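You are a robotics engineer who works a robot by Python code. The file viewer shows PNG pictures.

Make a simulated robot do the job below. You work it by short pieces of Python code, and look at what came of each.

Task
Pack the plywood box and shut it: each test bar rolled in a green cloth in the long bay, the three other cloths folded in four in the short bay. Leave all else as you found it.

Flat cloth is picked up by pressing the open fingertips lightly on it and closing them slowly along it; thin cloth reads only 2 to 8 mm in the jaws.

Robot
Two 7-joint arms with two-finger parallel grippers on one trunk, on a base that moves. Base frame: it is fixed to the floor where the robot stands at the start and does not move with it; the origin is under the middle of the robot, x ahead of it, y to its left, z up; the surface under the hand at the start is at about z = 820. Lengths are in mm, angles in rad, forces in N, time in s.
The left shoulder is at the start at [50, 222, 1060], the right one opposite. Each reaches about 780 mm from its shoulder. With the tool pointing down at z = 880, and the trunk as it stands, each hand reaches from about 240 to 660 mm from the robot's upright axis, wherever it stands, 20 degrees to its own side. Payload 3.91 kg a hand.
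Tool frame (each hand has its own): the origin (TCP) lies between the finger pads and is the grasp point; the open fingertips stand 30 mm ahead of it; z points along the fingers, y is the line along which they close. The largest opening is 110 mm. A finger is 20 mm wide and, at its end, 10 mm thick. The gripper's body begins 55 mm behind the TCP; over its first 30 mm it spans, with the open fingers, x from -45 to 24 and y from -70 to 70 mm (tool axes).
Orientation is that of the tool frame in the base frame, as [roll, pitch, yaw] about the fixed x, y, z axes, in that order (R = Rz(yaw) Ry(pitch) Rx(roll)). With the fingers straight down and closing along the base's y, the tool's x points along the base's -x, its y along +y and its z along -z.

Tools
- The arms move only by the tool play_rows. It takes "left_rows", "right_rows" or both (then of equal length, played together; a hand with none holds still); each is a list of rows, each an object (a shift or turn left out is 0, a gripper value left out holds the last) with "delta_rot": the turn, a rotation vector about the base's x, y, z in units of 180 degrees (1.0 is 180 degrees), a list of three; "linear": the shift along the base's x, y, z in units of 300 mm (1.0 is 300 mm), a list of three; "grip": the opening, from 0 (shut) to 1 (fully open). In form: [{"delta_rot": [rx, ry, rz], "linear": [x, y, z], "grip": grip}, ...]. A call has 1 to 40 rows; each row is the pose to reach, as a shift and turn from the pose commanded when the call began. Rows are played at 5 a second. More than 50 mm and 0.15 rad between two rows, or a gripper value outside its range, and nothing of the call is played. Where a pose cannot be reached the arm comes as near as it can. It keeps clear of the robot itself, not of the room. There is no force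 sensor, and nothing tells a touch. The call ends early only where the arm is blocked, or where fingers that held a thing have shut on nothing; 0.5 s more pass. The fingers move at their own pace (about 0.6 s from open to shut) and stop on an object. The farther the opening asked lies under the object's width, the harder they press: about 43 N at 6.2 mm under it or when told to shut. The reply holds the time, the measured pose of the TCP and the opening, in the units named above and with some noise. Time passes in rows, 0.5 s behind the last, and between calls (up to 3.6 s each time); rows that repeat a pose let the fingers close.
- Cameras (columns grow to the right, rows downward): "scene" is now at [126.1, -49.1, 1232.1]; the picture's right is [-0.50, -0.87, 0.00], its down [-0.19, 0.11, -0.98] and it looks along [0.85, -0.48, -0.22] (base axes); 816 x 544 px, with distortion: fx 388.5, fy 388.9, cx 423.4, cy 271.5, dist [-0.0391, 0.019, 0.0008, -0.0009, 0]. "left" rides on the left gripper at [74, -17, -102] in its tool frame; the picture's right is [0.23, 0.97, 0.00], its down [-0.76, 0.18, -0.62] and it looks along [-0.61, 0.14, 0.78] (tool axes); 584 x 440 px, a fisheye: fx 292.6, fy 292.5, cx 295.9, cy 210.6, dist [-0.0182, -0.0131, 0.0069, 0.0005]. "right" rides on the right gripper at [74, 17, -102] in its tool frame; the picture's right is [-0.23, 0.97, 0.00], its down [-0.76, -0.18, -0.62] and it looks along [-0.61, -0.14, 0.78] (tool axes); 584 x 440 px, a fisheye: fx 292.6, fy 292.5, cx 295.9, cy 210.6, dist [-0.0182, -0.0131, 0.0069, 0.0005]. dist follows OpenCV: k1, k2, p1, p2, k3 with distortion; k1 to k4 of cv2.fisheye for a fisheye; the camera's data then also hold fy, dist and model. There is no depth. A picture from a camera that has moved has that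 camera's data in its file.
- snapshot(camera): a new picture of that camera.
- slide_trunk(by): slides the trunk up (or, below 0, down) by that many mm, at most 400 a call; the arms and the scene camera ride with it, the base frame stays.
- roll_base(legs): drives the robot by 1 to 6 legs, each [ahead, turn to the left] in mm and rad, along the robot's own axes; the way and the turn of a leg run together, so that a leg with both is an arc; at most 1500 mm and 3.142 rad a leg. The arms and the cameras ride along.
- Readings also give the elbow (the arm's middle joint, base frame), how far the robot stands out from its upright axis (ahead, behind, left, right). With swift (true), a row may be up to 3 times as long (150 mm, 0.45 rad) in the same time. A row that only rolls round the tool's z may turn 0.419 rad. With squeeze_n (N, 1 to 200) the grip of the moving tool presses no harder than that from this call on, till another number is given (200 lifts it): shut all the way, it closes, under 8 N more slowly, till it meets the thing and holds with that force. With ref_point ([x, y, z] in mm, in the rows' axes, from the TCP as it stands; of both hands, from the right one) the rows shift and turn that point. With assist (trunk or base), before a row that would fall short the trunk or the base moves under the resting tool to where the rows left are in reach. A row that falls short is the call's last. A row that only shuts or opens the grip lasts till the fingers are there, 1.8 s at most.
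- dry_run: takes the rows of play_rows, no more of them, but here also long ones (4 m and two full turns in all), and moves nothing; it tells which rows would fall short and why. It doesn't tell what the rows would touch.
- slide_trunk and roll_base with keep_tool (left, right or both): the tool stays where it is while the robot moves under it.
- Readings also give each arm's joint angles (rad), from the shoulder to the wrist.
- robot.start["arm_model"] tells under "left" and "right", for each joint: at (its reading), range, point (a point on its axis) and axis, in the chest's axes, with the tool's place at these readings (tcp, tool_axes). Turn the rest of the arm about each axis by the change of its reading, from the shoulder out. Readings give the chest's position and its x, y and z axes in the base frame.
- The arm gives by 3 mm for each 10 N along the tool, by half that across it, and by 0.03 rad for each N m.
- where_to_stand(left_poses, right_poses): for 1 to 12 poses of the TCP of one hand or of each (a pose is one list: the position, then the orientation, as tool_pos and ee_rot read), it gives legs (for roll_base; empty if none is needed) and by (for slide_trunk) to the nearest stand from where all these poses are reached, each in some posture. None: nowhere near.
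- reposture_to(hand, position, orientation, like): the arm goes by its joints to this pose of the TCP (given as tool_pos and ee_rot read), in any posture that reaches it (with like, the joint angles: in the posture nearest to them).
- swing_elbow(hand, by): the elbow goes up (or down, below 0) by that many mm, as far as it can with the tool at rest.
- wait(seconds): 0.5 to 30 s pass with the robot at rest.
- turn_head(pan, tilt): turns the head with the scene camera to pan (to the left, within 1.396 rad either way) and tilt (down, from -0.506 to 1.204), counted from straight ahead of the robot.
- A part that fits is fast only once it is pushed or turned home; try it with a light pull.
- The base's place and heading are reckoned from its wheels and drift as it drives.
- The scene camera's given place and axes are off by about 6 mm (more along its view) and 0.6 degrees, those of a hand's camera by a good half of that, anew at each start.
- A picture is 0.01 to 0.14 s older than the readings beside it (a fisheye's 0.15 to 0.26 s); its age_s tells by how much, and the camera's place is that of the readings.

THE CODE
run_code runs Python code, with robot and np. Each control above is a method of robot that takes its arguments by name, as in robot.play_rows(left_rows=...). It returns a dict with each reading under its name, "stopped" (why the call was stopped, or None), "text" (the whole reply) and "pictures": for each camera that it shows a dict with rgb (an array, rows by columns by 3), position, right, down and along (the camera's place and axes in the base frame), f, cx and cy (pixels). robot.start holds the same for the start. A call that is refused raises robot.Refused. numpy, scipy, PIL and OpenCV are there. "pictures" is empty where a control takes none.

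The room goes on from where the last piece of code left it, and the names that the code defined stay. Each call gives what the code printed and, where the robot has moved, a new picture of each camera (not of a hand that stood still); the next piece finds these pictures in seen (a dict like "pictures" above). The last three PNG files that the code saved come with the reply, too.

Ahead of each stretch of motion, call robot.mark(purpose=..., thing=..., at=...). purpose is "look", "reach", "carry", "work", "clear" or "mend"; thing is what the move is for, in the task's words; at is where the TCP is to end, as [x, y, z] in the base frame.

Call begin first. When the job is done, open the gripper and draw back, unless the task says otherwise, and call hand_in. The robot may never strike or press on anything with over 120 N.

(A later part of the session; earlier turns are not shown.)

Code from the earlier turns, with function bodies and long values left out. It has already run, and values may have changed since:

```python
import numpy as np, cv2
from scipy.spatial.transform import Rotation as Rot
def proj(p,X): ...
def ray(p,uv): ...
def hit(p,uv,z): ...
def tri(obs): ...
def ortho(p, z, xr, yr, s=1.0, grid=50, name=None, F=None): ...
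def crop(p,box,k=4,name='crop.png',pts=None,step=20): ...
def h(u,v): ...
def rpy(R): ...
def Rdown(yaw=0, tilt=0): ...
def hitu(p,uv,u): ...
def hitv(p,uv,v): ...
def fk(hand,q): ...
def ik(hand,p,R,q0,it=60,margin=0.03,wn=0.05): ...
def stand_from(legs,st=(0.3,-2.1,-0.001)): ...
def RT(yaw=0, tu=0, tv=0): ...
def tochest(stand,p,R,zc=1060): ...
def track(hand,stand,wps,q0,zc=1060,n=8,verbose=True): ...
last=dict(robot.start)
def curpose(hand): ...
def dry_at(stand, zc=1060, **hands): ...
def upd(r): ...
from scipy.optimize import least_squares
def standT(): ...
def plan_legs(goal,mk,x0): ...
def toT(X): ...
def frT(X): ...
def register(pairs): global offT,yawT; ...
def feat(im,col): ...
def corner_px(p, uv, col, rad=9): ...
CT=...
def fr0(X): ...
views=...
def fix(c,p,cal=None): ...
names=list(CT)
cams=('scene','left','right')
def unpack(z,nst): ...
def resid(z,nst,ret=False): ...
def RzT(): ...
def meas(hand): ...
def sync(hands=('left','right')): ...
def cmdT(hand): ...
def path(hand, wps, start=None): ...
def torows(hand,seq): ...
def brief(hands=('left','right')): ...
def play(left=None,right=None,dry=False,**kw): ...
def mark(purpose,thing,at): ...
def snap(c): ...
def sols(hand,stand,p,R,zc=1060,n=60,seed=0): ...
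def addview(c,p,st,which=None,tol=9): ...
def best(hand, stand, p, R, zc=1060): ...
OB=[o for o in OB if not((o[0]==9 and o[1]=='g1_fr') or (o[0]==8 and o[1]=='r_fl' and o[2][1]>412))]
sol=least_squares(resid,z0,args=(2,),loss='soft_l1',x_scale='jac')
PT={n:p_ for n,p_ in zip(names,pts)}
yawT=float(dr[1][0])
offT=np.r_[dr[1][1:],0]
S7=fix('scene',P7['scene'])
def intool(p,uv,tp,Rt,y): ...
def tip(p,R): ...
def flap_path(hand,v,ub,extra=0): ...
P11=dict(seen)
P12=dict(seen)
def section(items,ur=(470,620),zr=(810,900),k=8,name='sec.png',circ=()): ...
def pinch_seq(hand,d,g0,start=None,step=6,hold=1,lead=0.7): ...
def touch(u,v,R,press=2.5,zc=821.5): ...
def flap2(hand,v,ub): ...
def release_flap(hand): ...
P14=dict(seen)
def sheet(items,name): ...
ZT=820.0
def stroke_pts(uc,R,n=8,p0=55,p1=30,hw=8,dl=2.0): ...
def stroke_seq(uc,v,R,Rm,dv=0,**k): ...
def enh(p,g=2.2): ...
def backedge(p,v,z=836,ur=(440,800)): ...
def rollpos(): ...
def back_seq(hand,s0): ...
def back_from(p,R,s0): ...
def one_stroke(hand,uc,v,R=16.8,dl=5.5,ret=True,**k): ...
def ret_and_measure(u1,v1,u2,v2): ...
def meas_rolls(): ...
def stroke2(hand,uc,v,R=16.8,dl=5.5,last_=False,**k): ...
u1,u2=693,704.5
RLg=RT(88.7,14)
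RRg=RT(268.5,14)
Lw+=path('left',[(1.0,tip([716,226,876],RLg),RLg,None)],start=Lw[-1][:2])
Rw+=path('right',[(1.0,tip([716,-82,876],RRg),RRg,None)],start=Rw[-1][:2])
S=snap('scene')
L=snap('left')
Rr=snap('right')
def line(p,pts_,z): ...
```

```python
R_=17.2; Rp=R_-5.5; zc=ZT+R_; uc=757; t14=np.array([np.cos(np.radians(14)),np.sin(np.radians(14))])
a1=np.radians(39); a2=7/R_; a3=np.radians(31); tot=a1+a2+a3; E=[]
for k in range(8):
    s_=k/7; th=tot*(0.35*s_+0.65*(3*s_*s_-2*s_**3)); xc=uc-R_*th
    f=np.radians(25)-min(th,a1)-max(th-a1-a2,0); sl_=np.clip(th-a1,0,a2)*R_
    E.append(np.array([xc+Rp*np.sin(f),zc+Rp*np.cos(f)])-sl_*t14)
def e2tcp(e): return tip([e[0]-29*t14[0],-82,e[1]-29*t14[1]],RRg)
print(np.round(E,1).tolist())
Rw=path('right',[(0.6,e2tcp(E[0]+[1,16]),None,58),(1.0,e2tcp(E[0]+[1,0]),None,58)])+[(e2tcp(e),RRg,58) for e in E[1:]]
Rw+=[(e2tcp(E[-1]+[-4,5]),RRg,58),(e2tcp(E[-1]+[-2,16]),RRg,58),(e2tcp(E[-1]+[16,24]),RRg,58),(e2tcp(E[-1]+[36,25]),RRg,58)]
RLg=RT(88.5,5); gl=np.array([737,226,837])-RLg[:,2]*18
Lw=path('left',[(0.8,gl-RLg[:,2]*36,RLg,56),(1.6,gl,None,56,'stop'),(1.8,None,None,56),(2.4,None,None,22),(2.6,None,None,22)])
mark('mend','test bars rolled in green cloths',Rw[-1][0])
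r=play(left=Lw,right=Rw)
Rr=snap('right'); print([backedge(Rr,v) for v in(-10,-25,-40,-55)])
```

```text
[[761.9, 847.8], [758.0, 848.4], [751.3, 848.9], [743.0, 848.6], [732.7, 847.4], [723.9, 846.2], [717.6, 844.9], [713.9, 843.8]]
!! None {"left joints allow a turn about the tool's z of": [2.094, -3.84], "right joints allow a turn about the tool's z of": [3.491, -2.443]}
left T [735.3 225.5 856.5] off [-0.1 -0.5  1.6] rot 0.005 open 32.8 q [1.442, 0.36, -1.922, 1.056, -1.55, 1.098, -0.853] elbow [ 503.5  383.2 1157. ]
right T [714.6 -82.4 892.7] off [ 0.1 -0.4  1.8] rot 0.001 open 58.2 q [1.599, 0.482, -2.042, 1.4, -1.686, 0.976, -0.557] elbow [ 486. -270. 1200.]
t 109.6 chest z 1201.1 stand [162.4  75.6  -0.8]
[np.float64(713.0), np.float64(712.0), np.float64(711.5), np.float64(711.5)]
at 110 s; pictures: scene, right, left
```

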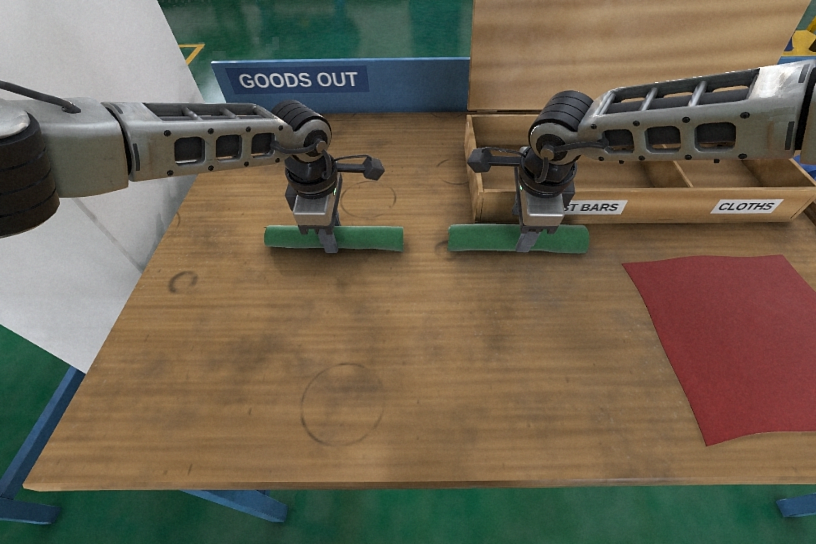

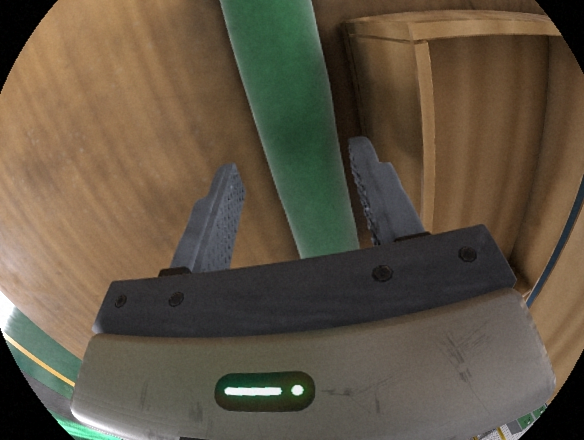

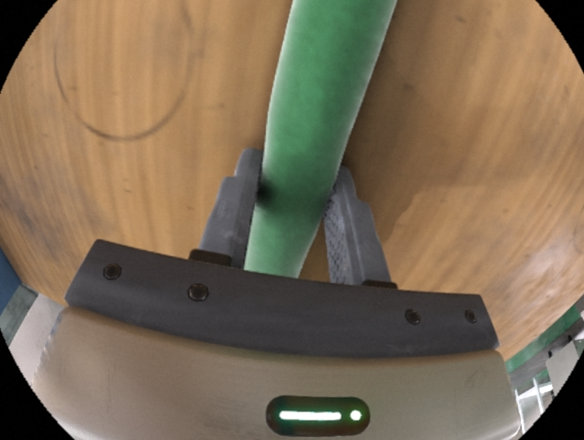

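```python
Rr=snap('right'); b=[backedge(Rr,v) for v in(-10,-25,-40,-55)]; print(b, line(Rr,[(318,40),(333,130)],838))
uc=float(np.mean(b))+20.5; assert 725<uc<738
RRg=RT(269,8); gr=np.array([uc,-83,837.5])-RRg[:,2]*19
Rw=path('right',[(0.4,gr-RRg[:,2]*28,RRg,54),(1.2,gr,None,52,'stop'),(1.4,None,None,52),(2.0,None,None,22),(2.2,None,None,22)])
mark('reach','test bars rolled in green cloths',gr)
r=play(right=Rw)
assert 30<last['right_opening']<40
mark('carry','test bars rolled in green cloths',[735,-150,985])
Rw=path('right',[(1.0,gr+[-6,-4,75],None,None),(2.0,[735,-170,985],RT(270,5),None)])
Lw=path('left',[(1.0,gl+[-10,0,70],None,None),(2.0,[660,240,985],RT(90,0),None)])
r=play(left=Lw,right=Rw)
```

```text
[np.float64(713.0), np.float64(712.0), np.float64(712.0), np.float64(711.5)] [[757.3, -24.5], [753.7, -80.4]]
!! None {"right joints allow a turn about the tool's z of": [3.84, -2.094]}
right T [730.2 -83.4 857.6] off [ 0.2 -0.4  1.3] rot 0.007 open 32.2 q [1.487, 0.384, -2.002, 1.14, -1.553, 1.011, -0.768] elbow [ 495.4 -242.4 1169. ]
t 112.5 chest z 1201.1 stand [162.4  75.6  -0.8]
!! None {"left joints allow a turn about the tool's z of": [2.269, -3.665], "right joints allow a turn about the tool's z of": [4.189, -1.92]}
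left T [660.4 239.6 986.1] off [ 0.4 -0.4  1.1] rot 0.008 open 32.8 q [1.747, 0.613, -1.897, 1.573, -1.431, 1.349, -0.641] elbow [ 474.3  452.6 1237. ]
right T [ 734.9 -170.4  985.8] off [-0.1 -0.4  0.8] rot 0.003 open 32.2 q [1.735, 0.606, -1.95, 1.22, -1.389, 1.279, -1.007] elbow [ 466.3 -301.8 1233. ]
t 115.5 chest z 1198.9 stand [162.4  75.6  -0.8]
at 116 s; pictures: scene, right, left
```

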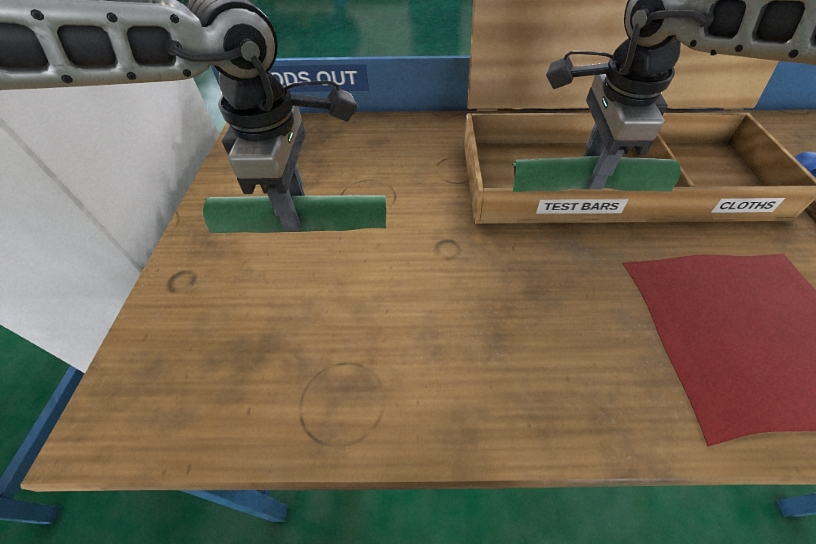

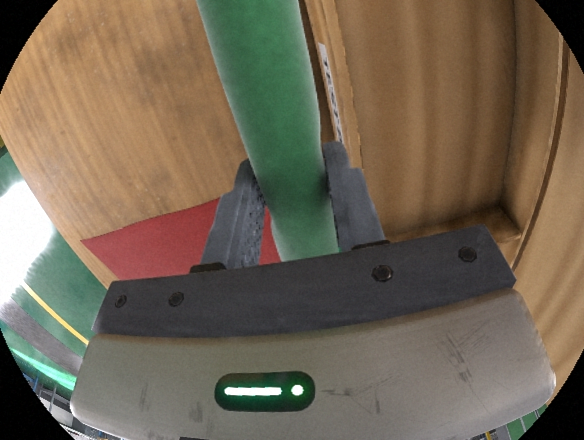

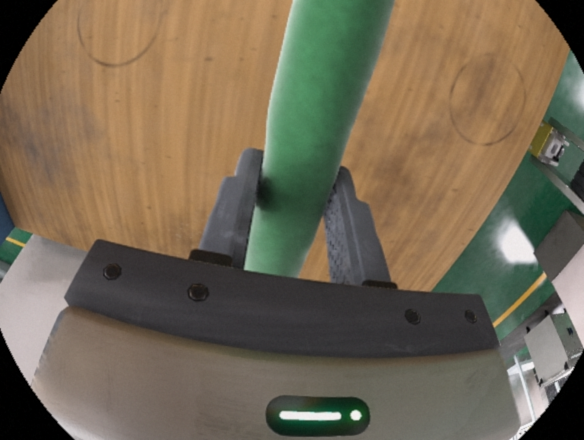

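```python
P18=dict(seen); S=fix('scene',P18['scene']);Rr=fix('right',P18['right'])
crop(S,(450,90,816,240),4,'c1.png',step=10); crop(Rr,(290,0,584,300),4,'c2.png',step=20)
```

```text
at 116 s; pictures: c1.png, c2.png
```

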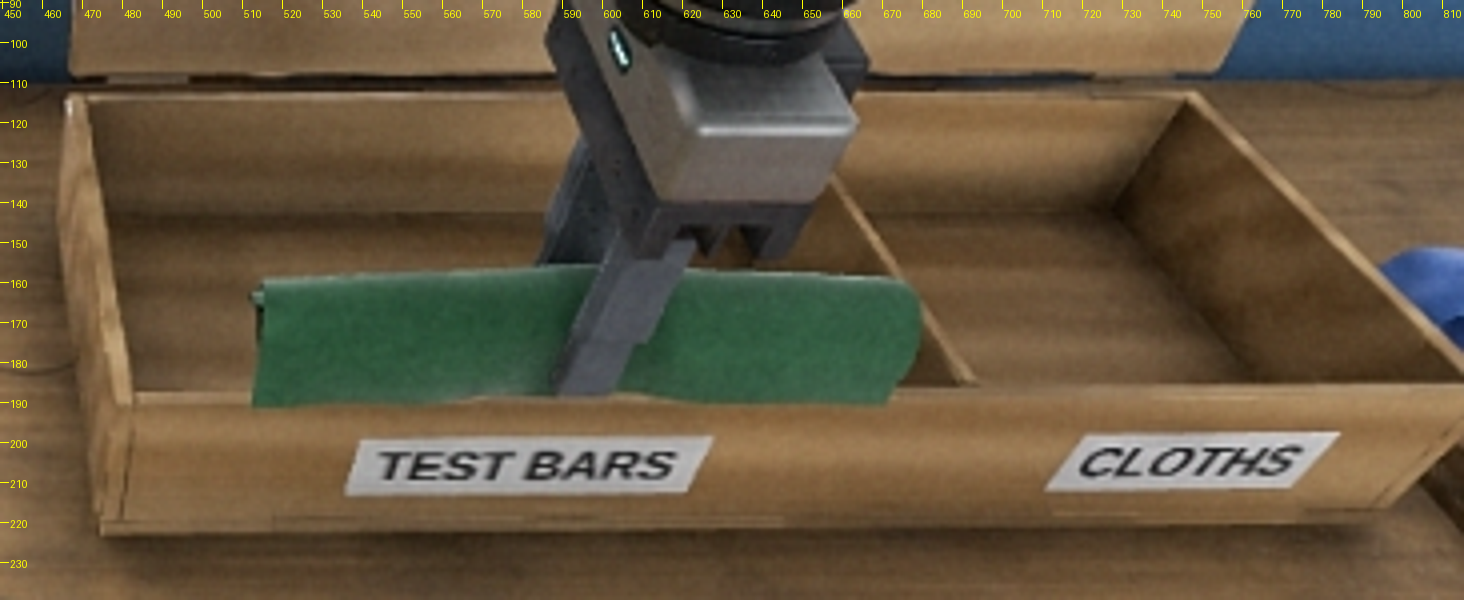

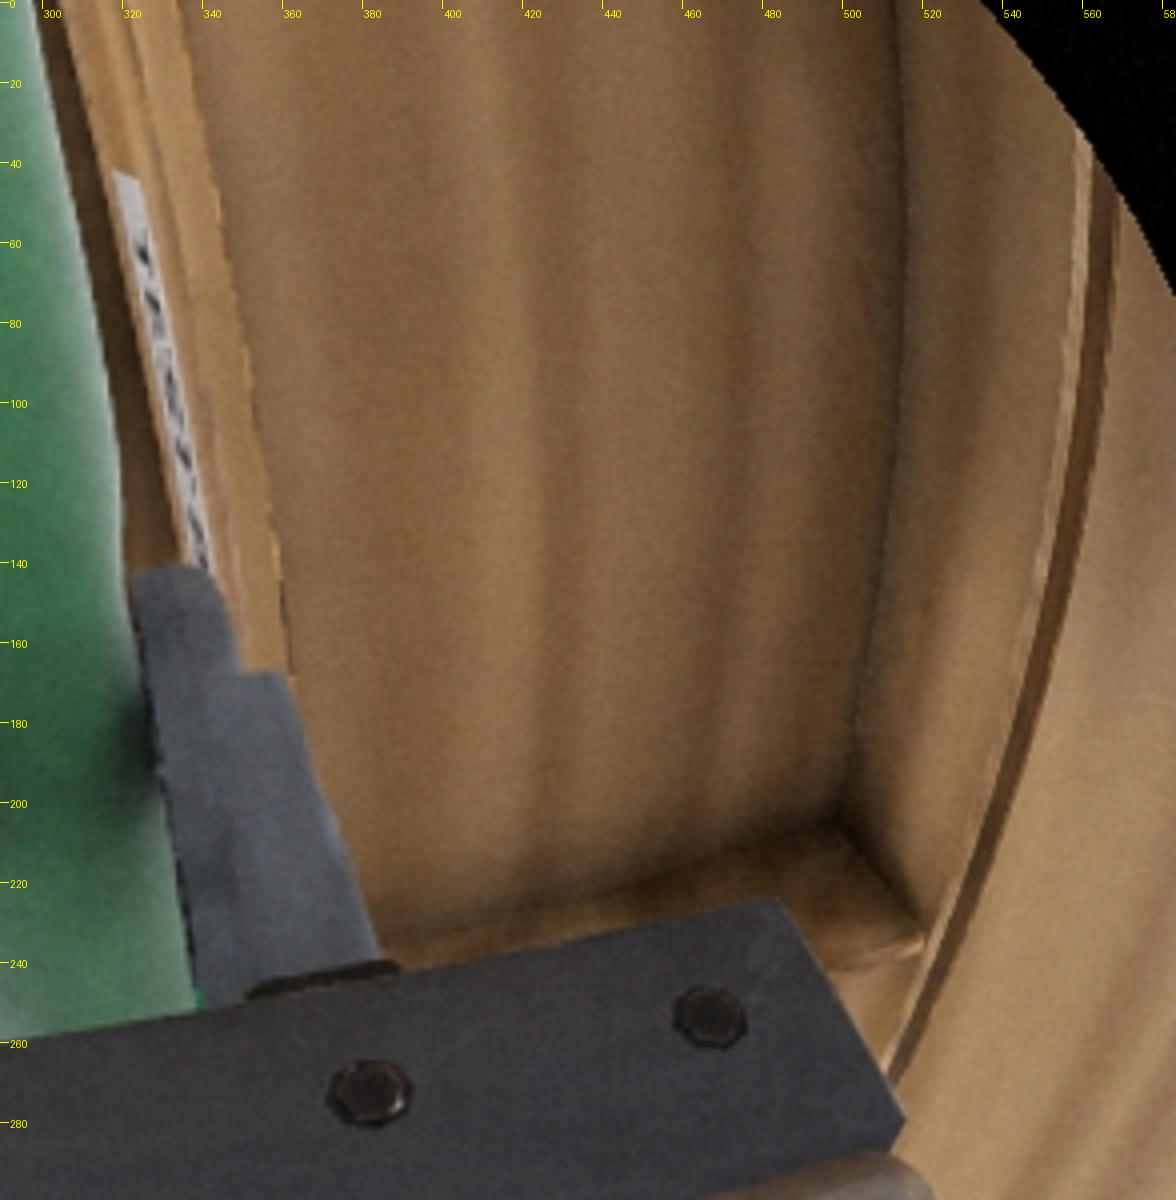

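```python
def cross2(p1,uv1,p2,uv2):
    a0,a1=toT(hit(p1,np.array(uv1,float),800)),toT(hit(p1,np.array(uv1,float),900)); b0,b1=toT(hit(p2,np.array(uv2,float),800)),toT(hit(p2,np.array(uv2,float),900))
    t=(b0[0]-a0[0])/((a1[0]-a0[0])-(b1[0]-b0[0])); return a0+(a1-a0)*t,b0+(b1-b0)*t
print('front inner top',cross2(S,(570,187.3),Rr,(351,90)))
print('front outer top',cross2(S,(570,190.3),Rr,(339,90)))
print('back inner top',cross2(S,(560,113.7),Rr,(555,90)))
print('back floor',cross2(S,(560,142.3),Rr,(515,90)))
print('front foot',cross2(S,(570,222.7),Rr,(325,90)))
print(line(S,[(481.5,187.5),(470,114),(688,185.5),(693,185.5),(745,114),(816,185)],895))
st=standT()
for du,zc in((0,1200),(0,1100),(45,1200),(45,1120)):
    for t in (0,5,10,15,20):
        R=RT(270,t); p=np.array([848,-195,848])-R[:,2]*19
        txt=dry_at((st[0]+du,st[1],st[2]),zc,right=[(p+[0,0,110],R),(p,R)])['text']
        if 'every' in txt: print(du,zc,'tilt',t); break
```

```text
front inner top (array([ 787.6, -170.2,  890.5]), array([ 787.6, -155.4,  890.5]))
front outer top (array([ 778.9, -167.8,  891.5]), array([ 778.9, -153.3,  891.5]))
back inner top (array([1007. , -202.4,  895.9]), array([1007. , -172.3,  895.9]))
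back floor (array([1011.2, -221.5,  827.3]), array([1011.2, -197. ,  827.3]))
front foot (array([ 778.5, -189.1,  817.2]), array([ 778.5, -172.4,  817.2]))
[[782.8, -22.1], [1008.4, -21.9], [786.1, -366.7], [786.1, -375.2], [1007.6, -580.9], [785.9, -582.4]]
0 1200 tilt 20
0 1100 tilt 15
45 1200 tilt 5
45 1120 tilt 5
at 116 s; pictures: scene
```

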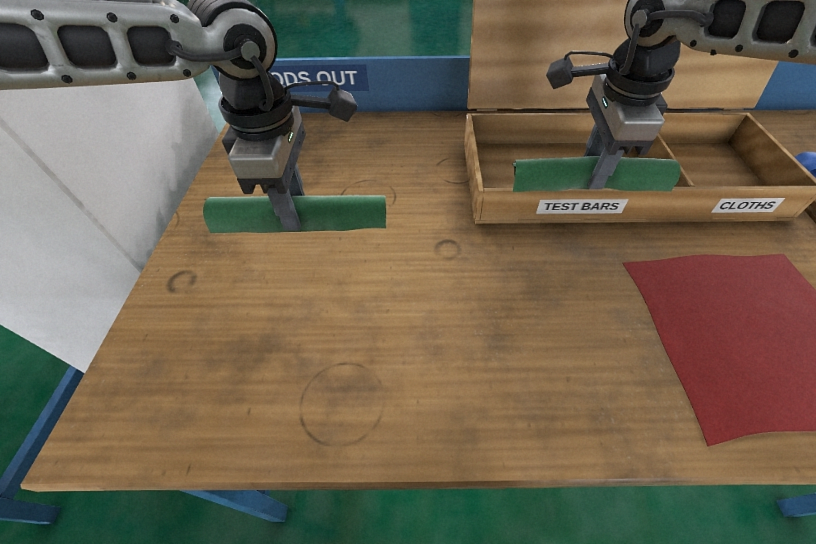

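```python
mark('carry','test bars rolled in green cloths',[780,-170,985])
r=upd(robot.roll_base(legs=[[45,0]])); print(r['stopped']); sync(); brief()
S=snap('scene')
def reg_scene(S,Sref,Fref,region,z=820):
    # shift and turn of the table frame from the picture against a reference picture
    a=ortho(Sref,z,*region,1,grid=0,F=Fref); b=ortho(S,z,*region,1,grid=0,F=frT)
    f=lambda im:(lambda g:g-cv2.GaussianBlur(g,(0,0),12))(cv2.GaussianBlur(np.log(im.astype(np.float32).sum(2)+30),(0,0),1.2))
    m=((a.sum(2)>30)&(b.sum(2)>30)).astype(np.uint8); m=cv2.erode(m,np.ones((25,25),np.uint8))
    W=np.eye(2,3,dtype=np.float32); cc,W=cv2.findTransformECC(f(a),f(b),W,cv2.MOTION_EUCLIDEAN,(3,200,1e-6),m,5)
    (u0,u1),(v0,v1)=region; pr=[]
    for x,y in((0,0),(v1-v0,0),(0,u1-u0),(v1-v0,u1-u0)):
        q=W@[x,y,1]; pr.append(((u1-q[1],v1-q[0]),(u1-y,v1-x)))
    print('ecc',round(cc,2),[np.round(np.subtract(*p_),1).tolist() for p_ in pr]); return pr
def frozen():
    y,o=yawT,offT.copy(); Rz=Rot.from_euler('z',y).as_matrix()
    return lambda X:np.asarray(X,float)@Rz.T+o
S18=fix('scene',P18['scene']); F18=frozen()
pr=reg_scene(S,S18,F18,((380,680),(-420,350)))
```

```text
None
left T [705.7 239.  985.6] off [0. 0. 0.] rot 0.000 open 32.8 q [1.747, 0.613, -1.897, 1.573, -1.431, 1.349, -0.641] elbow [ 518.3  451.8 1237. ]
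right T [ 780.2 -171.1  985.4] off [0. 0. 0.] rot 0.000 open 32.2 q [1.735, 0.606, -1.95, 1.22, -1.388, 1.279, -1.007] elbow [ 511.4 -302.4 1234. ]
t 117.4 chest z 1198.9 stand [209.   77.4  -0.8]
ecc 0.91 [[-0.6, 0.2], [-0.5, 0.2], [-0.6, 0.1], [-0.5, 0.1]]
at 117 s; pictures: scene, right, left
```

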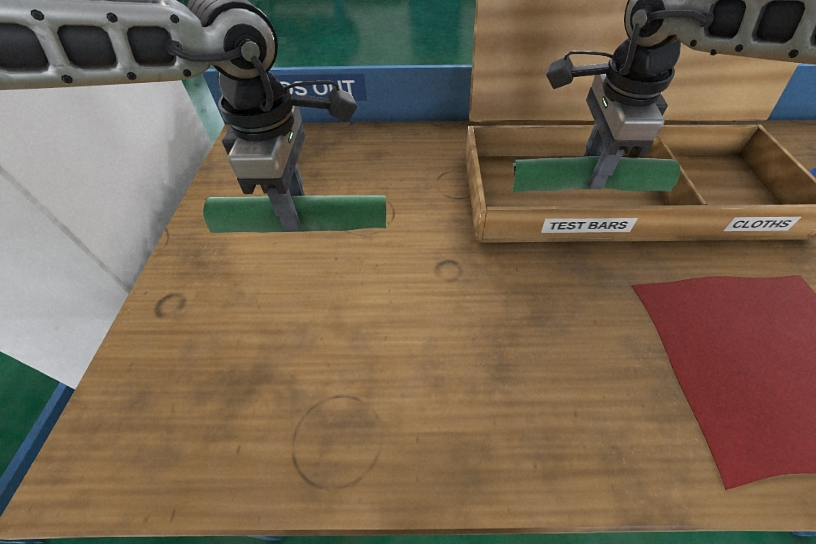

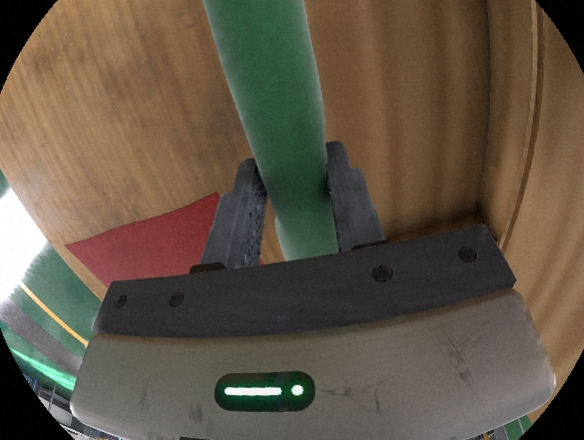

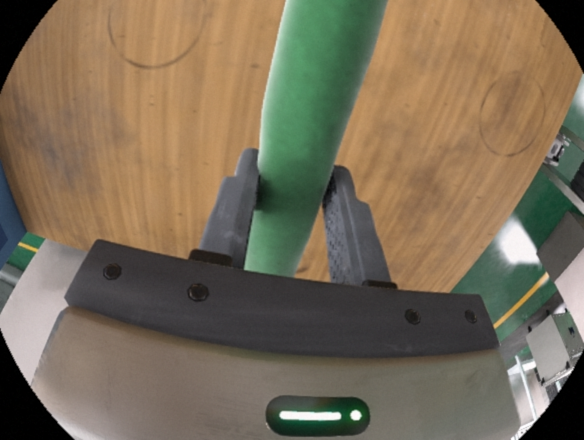

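```python
register(pr)
def rc(u,v,z,R,d=19): return np.array([u,v,z])-R[:,2]*d
Ra,Rb=RT(270,14),RT(270,6)
Rw=path('right',[(1.2,rc(868,-195,925,Ra),Ra,None),(2.0,rc(869,-195,858,Ra),None,None),(2.8,rc(848,-195,849,Rb),Rb,None),(3.2,rc(846,-195,845.3,Rb),None,None)])
mark('carry','test bars rolled in green cloths',Rw[-1][0])
r=play(right=Rw)
```

```text
yawT -0.211 off [ -8.2 -15.    0. ] res [[0.0, 0.0], [0.0, -0.0], [-0.0, 0.0], [-0.0, -0.0]] stand [209.5  77.3  -0.8]
!! None {"right joints allow a turn about the tool's z of": [4.363, -1.571]}
right T [ 843.  -195.2  867. ] off [-1.  -0.2  2.8] rot 0.010 open 32.2 q [1.382, 0.283, -1.857, 0.44, -1.353, 1.15, -1.431] elbow [ 545.  -213.6 1139. ]
t 120.8 chest z 1199.0 stand [209.2  77.3  -0.8]
at 121 s; pictures: scene, right
```

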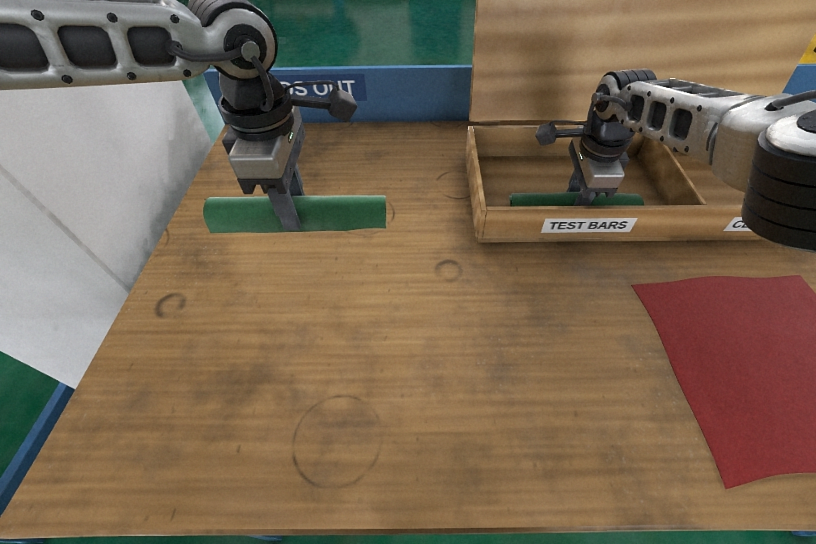

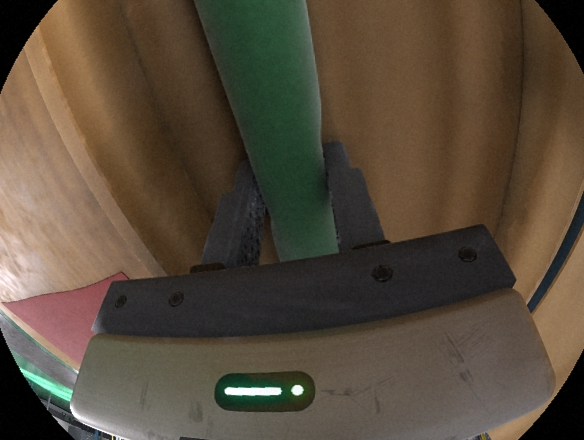

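```python
p,R=cmdT('right')
Rw=path('right',[(0.2,p+[0,0,1],None,38,'stop'),(0.4,None,None,46,'stop'),(1.2,p-R[:,2]*70,None,46),(2.4,[690,-150,1000],RT(270,0),46)])
mark('clear','test bars rolled in green cloths',[690,-150,1000])
r=play(right=Rw)
crop(fix('left',P14['left']),(400,0,584,440),3,'c1.png')
```

```text
!! None {"right joints allow a turn about the tool's z of": [3.84, -2.269]}
right T [ 689.9 -149.1 1000.5] off [-0.1  0.9  0.5] rot 0.005 open 46.2 q [1.808, 0.77, -1.932, 1.642, -1.414, 1.363, -0.756] elbow [ 480.2 -341.  1246. ]
t 124.1 chest z 1199.8 stand [209.2  77.3  -0.8]
at 124 s; pictures: scene, right, c1.png
```

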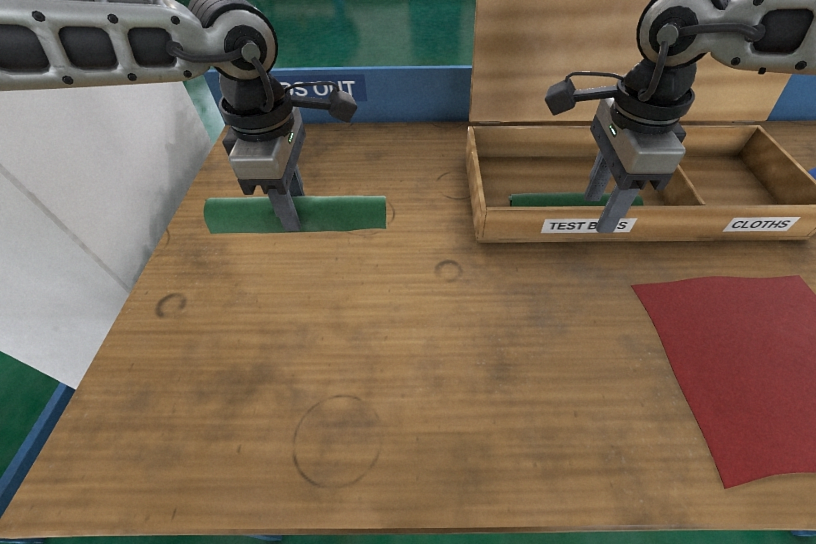

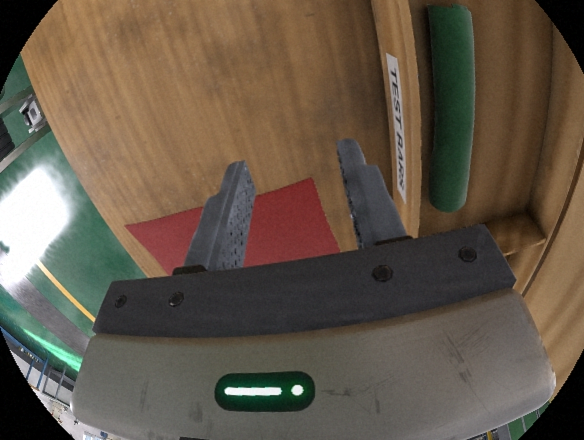

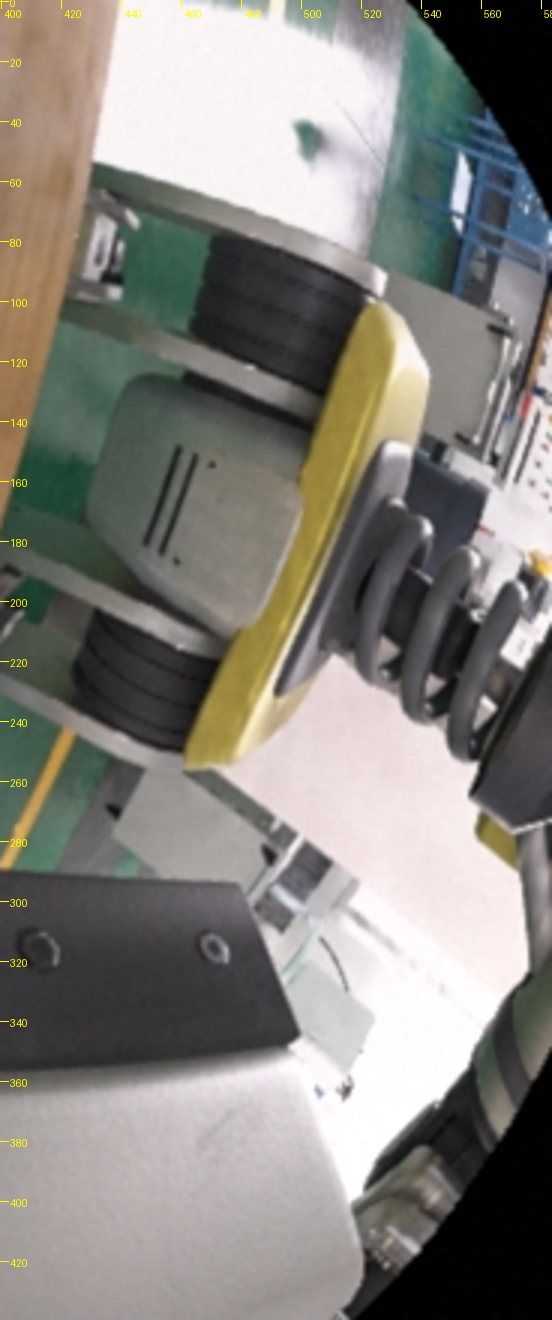

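```python
La,Ra_=fix('left',P14['left']),fix('right',P14['right']); Lb,Rb_=fix('left',P11['left']),fix('right',P11['right'])
sheet([(Rb_,(0,0,230,330),3),(Lb,(380,0,584,330),3)],'c1.png')
sheet([(Ra_,(0,0,200,330),3),(fix('right',P12['right']),(0,0,240,330),3)],'c2.png')
```

```text
at 124 s; pictures: c1.png, c2.png
```

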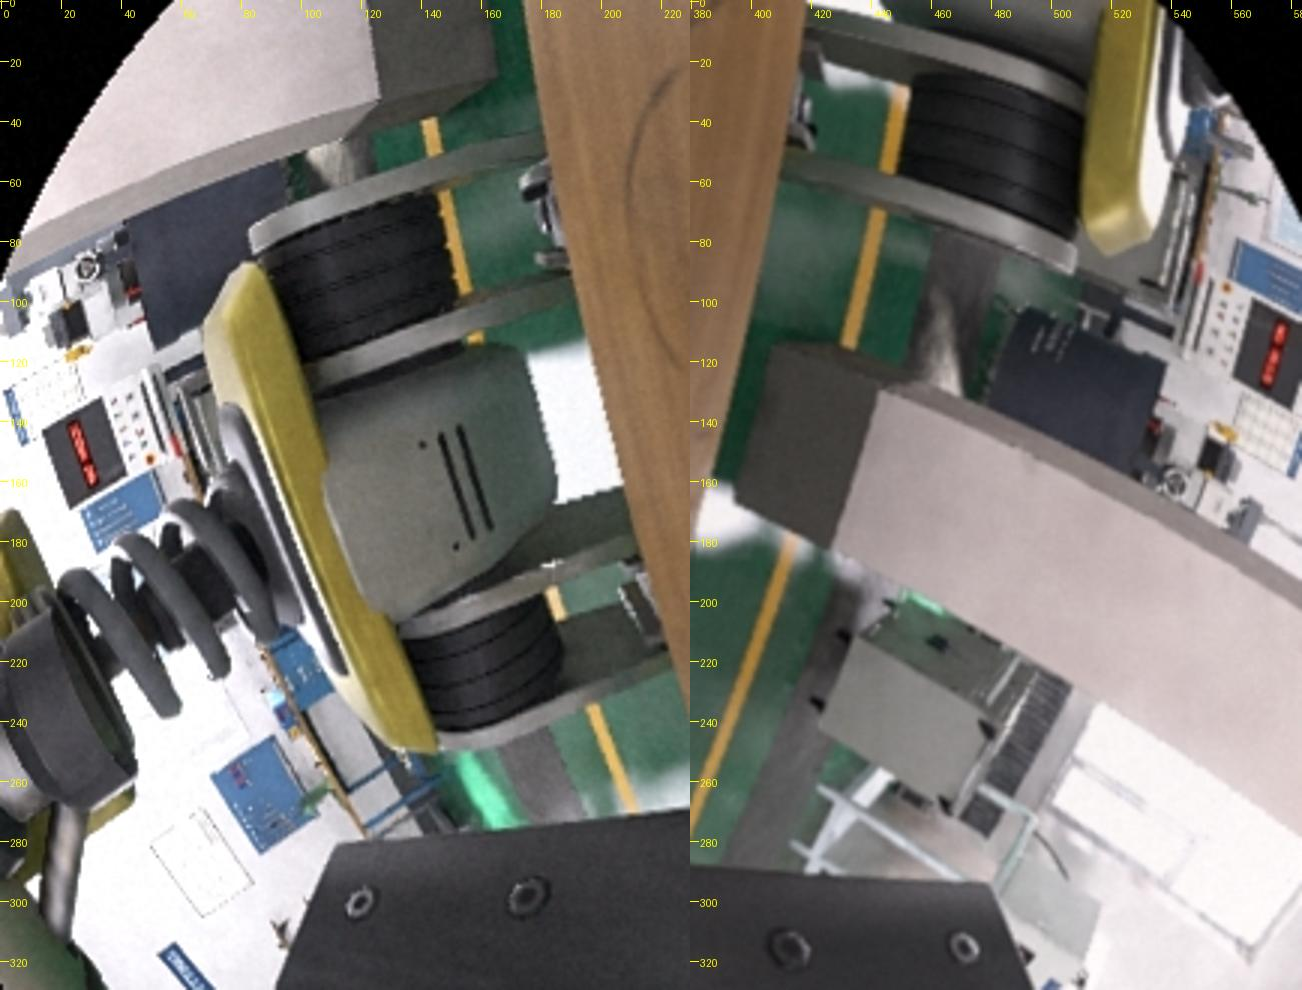

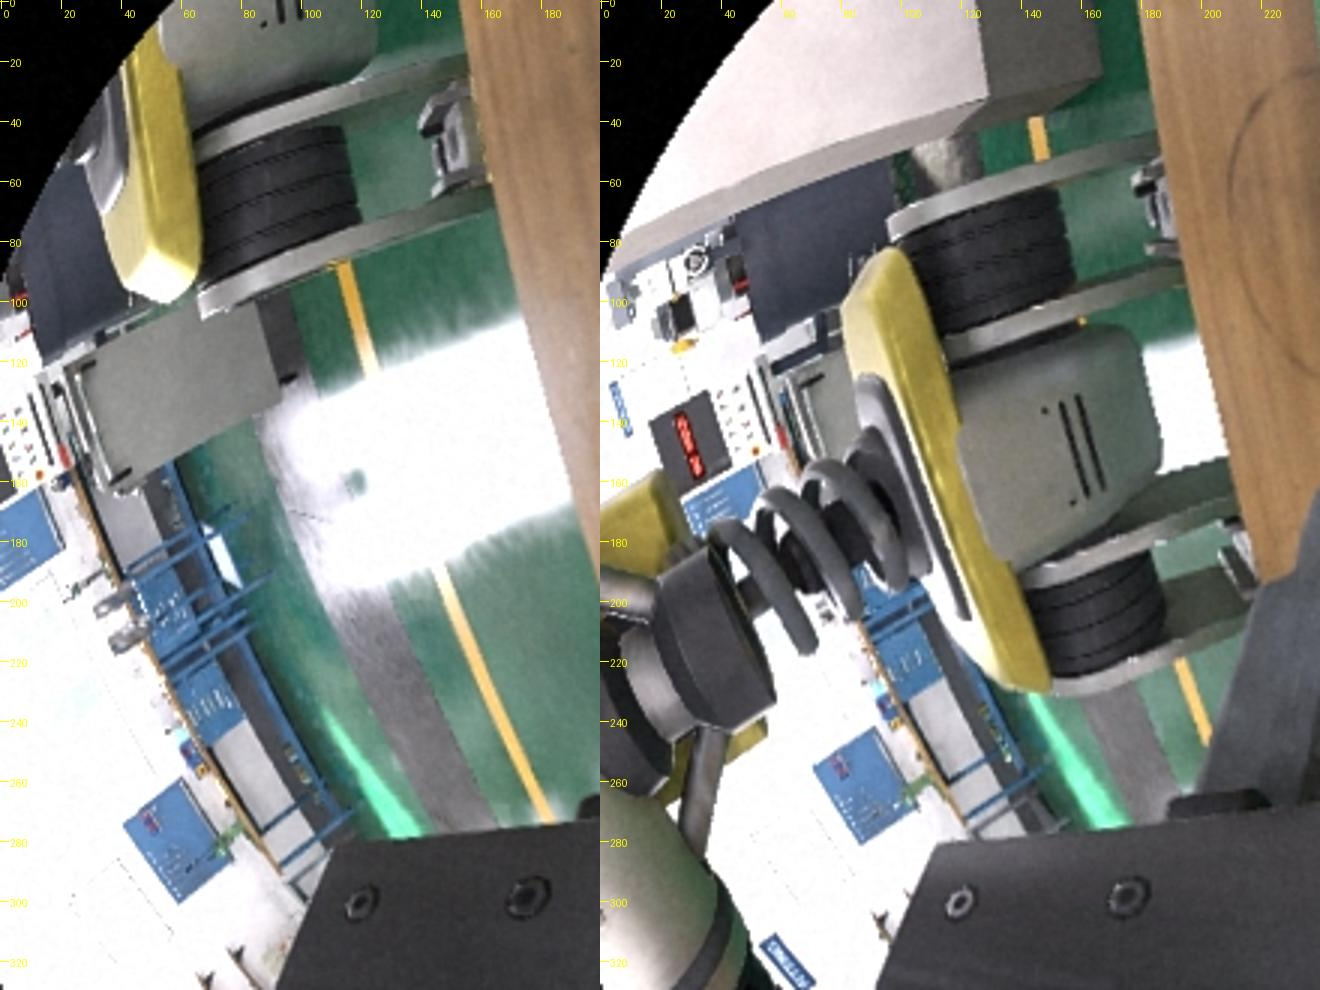

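```python
def relb(X,st): 
    p=toT(X)-[st[0],st[1],0]; return Rot.from_euler('z',-st[2],degrees=True).apply(p)
stG=(162.4,75.6,-0.8); Rc12=fix('right',P12['right'])
for nm,o in {'plate left end':[(Rb_,(83,87)),(Lb,(519,84))],'hip left top':[(Rb_,(84,77)),(Lb,(507,88))],'plate right end':[(Rb_,(143,250)),(La,(463,255)),(Ra_,(57,100))],
 'hip left bottom outer':[(Rb_,(146,63)),(Lb,(451,58))],'belly slot':[(Rb_,(146,144)),(La,(459,148.5))],'knee thing':[(Rb_,(174,62)),(Lb,(417,40))]}.items():
    X,e=tri([(p,np.array(u,float)) for p,u in o]); print(nm,relb(X,stG),np.round(e,1))
# knees as seen from above in the scene picture at chest height 1060, assumed at y=+-92
for uv in [(348,508),(318,520),(380,520)]:
    for z in (300,400,500,600): print(uv,z,relb(hit(S7,np.array(uv,float),z),stG))
# left thigh's outer plate where it goes behind the table edge
for uv in [(178,45),(150,52),(120,60)]: print('thigh',[np.round(relb(hit(Rb_,np.array(uv,float),z),stG)).tolist() for z in (600,650,700,750,800)])
```

```text
plate left end [ -3.6 153.6 897.7] [4.4 4.8]
hip left top [-14.2 167.5 884.8] [0.7 0.7]
plate right end [250.5 -57.4 943.9] [ 55.4  87.5 122.1]
hip left bottom outer [ 28.6 154.2 794.4] [2.3 2.4]
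belly slot [-102.5   -0.8  771.4] [4.7 4.6]
knee thing [ 55.8 142.7 752.8] [1.9 2. ]
(348, 508) 300 [220.8 152.4 300. ]
(348, 508) 400 [209.7 134.8 400. ]
(348, 508) 500 [198.5 117.2 500. ]
(348, 508) 600 [187.3  99.6 600. ]
(318, 520) 300 [200.2 207.5 300. ]
(318, 520) 400 [191.4 183.6 400. ]
(318, 520) 500 [182.6 159.6 500. ]
(318, 520) 600 [173.8 135.7 600. ]
(380, 520) 300 [201.5  88.6 300. ]
(380, 520) 400 [192.5  78.3 400. ]
(380, 520) 500 [183.6  68.  500. ]
(380, 520) 600 [174.6  57.8 600. ]
thigh [[-220.0, 194.0, 600.0], [-124.0, 185.0, 650.0], [-29.0, 176.0, 700.0], [67.0, 167.0, 750.0], [163.0, 158.0, 800.0]]
thigh [[-413.0, 211.0, 600.0], [-291.0, 199.0, 650.0], [-168.0, 188.0, 700.0], [-46.0, 177.0, 750.0], [76.0, 165.0, 800.0]]
thigh [[-755.0, 245.0, 600.0], [-586.0, 229.0, 650.0], [-416.0, 213.0, 700.0], [-246.0, 197.0, 750.0], [-77.0, 181.0, 800.0]]
at 124 s; pictures: none, as the robot has not moved
```

```python
P19=dict(seen); S19=fix('scene',P19['scene']); F19=frozen()
legs=plan_legs((178,-400,-30),lambda z:[[-150,z[0]],[z[1],0],[150,z[2]]],[-1.55,450,1.0])
mark('carry','test bars rolled in green cloths',[694,-503,986])
r=upd(robot.roll_base(legs=legs)); print(r['stopped'],{k:v for k,v in r.items() if k not in robot.start}); sync(); brief()
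r=upd(robot.turn_head(pan=0.28,tilt=0.88)); print(r['stopped'],r.get('cut short'),r['head pan, tilt'])
```

```text
leg [-150.0, -1.574] -> 115 174 -91
leg [449.859, 0.0] -> 108 -276 -91
leg [150.0, 1.064] -> 178 -400 -30
None {}
left T [ 639.2 -510.3  986.2] off [0. 0. 0.] rot 0.000 open 32.8 q [1.745, 0.613, -1.897, 1.571, -1.433, 1.347, -0.642] elbow [ 593.9 -231.8 1238. ]
right T [ 420.7 -831.9 1000.4] off [0. 0. 0.] rot 0.000 open 46.2 q [1.808, 0.771, -1.932, 1.644, -1.414, 1.365, -0.756] elbow [ 141.4 -884.  1246. ]
t 162.1 chest z 1199.8 stand [ 136.8 -386.8  -32.7]
None None [0.279, 0.881]
at 164 s; pictures: scene, right, left
```

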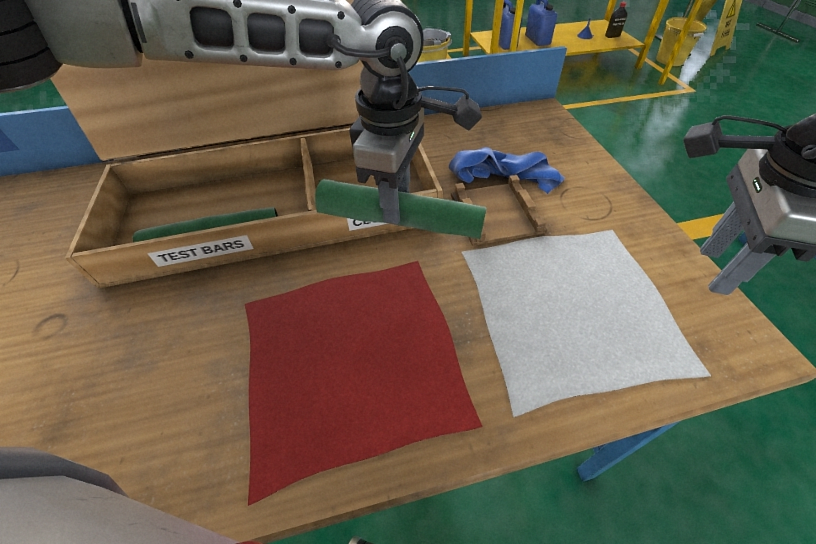

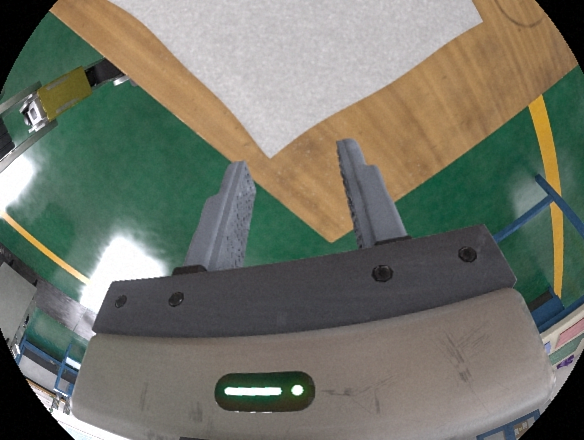

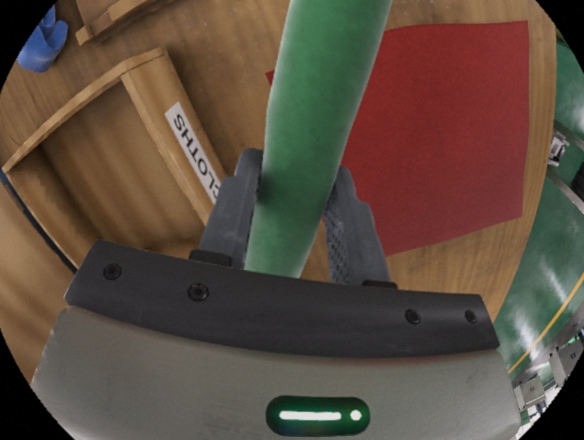

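```python
P20=dict(seen); S=fix('scene',P20['scene'])
man={'r_fl':(245.5,304),'r_fr':(418,262),'r_nr':(481.5,427),'r_nl':(249,505),'w_fl':(462,251),'w_fr':(612,230),'w_nr':(710,376),'w_nl':(513,417)}
cur={}
for n,uv in man.items():
    q=corner_px(S,np.array(uv,float),CT[n][0]); q=np.array(uv,float) if q is None or np.linalg.norm(q-uv)>2.5 else q
    man[n]=q; cur[n]=toT(hit(S,q,820))
register([(cur[n],PT[n]) for n in cur])
views.append(('scene',P20['scene'],3)); OB+=[(len(views)-1,n,q) for n,q in man.items()]
addview('left',P20['left'],3,['r_nl','r_nr','r_fr'],8); addview('right',P20['right'],3,['w_nr','w_fr'],8)
resid0=resid
def resid2(z,nst): return np.r_[resid0(z,nst),(z[18]-820.6)/0.5]
z0=np.r_[sol.x[:25],yawT,offT[:2],np.array([PT[n] for n in names]).ravel()]
sol=least_squares(resid2,z0,args=(3,),loss='soft_l1',x_scale='jac')
cal,zt,dr,pts=unpack(sol.x,3); CAL=cal; PT={n:p_ for n,p_ in zip(names,pts)}
for c in cams: print(c,np.round(np.degrees(cal[c][:3]),2).tolist(),cal[c][3:])
e=resid(sol.x,3,True); print(zt,'rms',np.sqrt((e**2).mean())); print([(i,OB[i][:2],np.round(e[i],1).tolist()) for i in range(len(OB)) if np.abs(e[i]).max()>1.2])
yawT=float(dr[2][0]); offT=np.r_[dr[2][1:],0]; print({k:v for k,v in PT.items() if k[0] in 'rw'}); brief()
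S=fix('scene',P20['scene']); ortho(S,821,(340,800),(-950,-200),2,name='o_scene.png',F=frT)
print('box',line(S,[(70,258),(107,163),(305,138),(442,195)],894),'roll',line(S,[(133,237),(275,214)],858))
```

```text
yawT -0.2411 off [-33.3   4.9   0. ] res [[0.3, 0.0], [0.1, -0.1], [-0.8, -0.5], [-0.1, -0.4], [0.4, -0.1], [-0.8, 1.0], [0.2, 0.2], [0.6, -0.2]] stand [ 177.6 -395.9  -30.9]
left [('r_nl', [-3.2, 1.2]), ('r_nr', [1.6, -1.5])]
right [('w_nr', [0.3, -1.3]), ('w_fr', [1.1, -1.3])]
scene [-0.3, -0.6, -0.11] [ 3.8  0.2 -3.6]
left [0.11, -0.04, 0.05] [ 1.7 -2.8  3.4]
right [-0.28, 0.31, -0.04] [-0.3  0.3 -3.2]
820.34253546687 rms 0.5224170032260578
[(27, (3, 'g2_nr'), [-0.2, -1.4]), (49, (7, 'w_nr'), [-0.0, -2.2]), (50, (7, 'w_fr'), [0.1, -1.2]), (83, (14, 'r_nl'), [3.1, -0.7]), (84, (14, 'r_nr'), [-1.3, 1.3])]
{'r_nl': array([ 401.1, -264.5]), 'r_nr': array([ 418.2, -546.1]), 'r_fl': array([ 683.7, -252.7]), 'r_fr': array([ 700.8, -532.6]), 'w_nl': array([ 418.7, -587.5]), 'w_nr': array([ 401.3, -868.4]), 'w_fl': array([ 702.5, -609.3]), 'w_fr': array([ 684.6, -891. ])}
left T [ 682.8 -503.7  986.1] off [ 0.1  0.2 -0.1] rot 0.002 open 32.8 q [1.745, 0.613, -1.897, 1.571, -1.433, 1.347, -0.642] elbow [ 628.9 -225.9 1238. ]
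right T [ 474.  -831.8 1000.5] off [0.2 0.  0.1] rot 0.000 open 46.2 q [1.808, 0.771, -1.932, 1.642, -1.414, 1.365, -0.756] elbow [ 196.4 -893.1 1246. ]
t 163.6 chest z 1199.8 stand [ 177.  -395.4  -30.9]
box [[774.4, -26.4], [1019.3, -18.1], [1002.7, -382.0], [767.9, -592.9]] roll [[840.8, -79.9], [835.7, -312.4]]
at 164 s; pictures: o_scene.png
```

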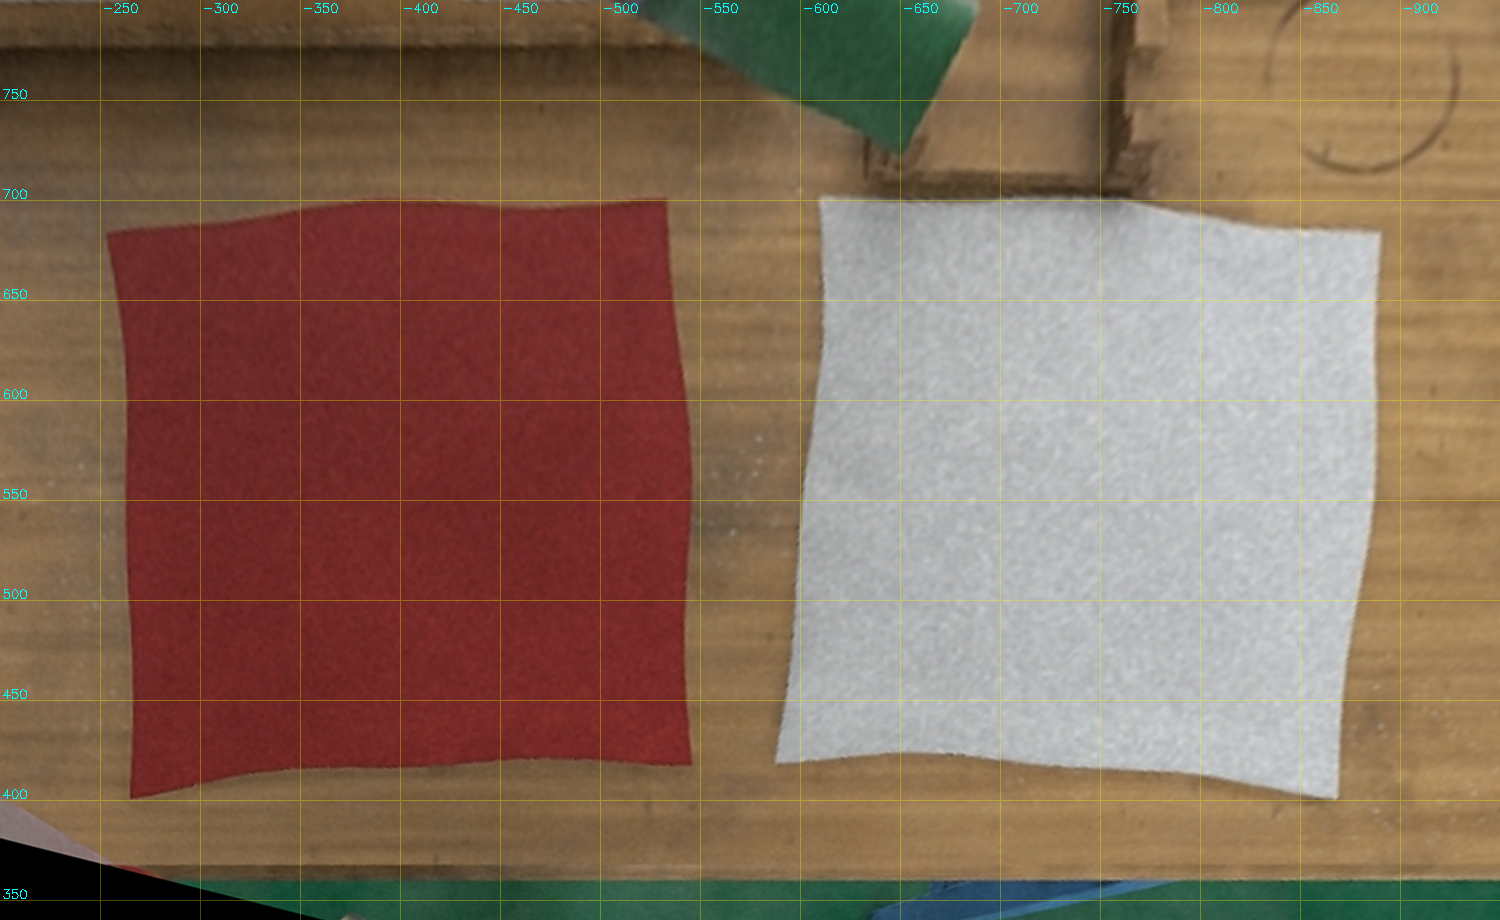

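```python
Ra,Rb=RT(90,17),RT(90,8)
Lw=path('left',[(1.6,[810,-290,985],RT(78,8),None),(2.6,rc(928,-197,925,Ra,19.5),Ra,None),(3.4,rc(930,-195,860,Ra,19.5),None,None),(4.2,rc(910,-195,849,Rb,19.5),Rb,None),(4.6,rc(908,-195,845.3,Rb,19.5),None,None)])
mark('carry','test bars rolled in green cloths',Lw[-1][0])
r=play(left=Lw)
```

```text
!! None {"left joints allow a turn about the tool's z of": [1.745, -4.363]}
left T [ 904.9 -195.1  866.1] off [-0.4 -0.1  1.5] rot 0.007 open 32.8 q [1.389, 0.916, -1.899, 0.707, -1.321, 1.044, -1.262] elbow [ 613.3 -137.1 1158. ]
t 169.8 chest z 1199.4 stand [ 177.  -395.4  -30.9]
at 170 s; pictures: scene, left
```

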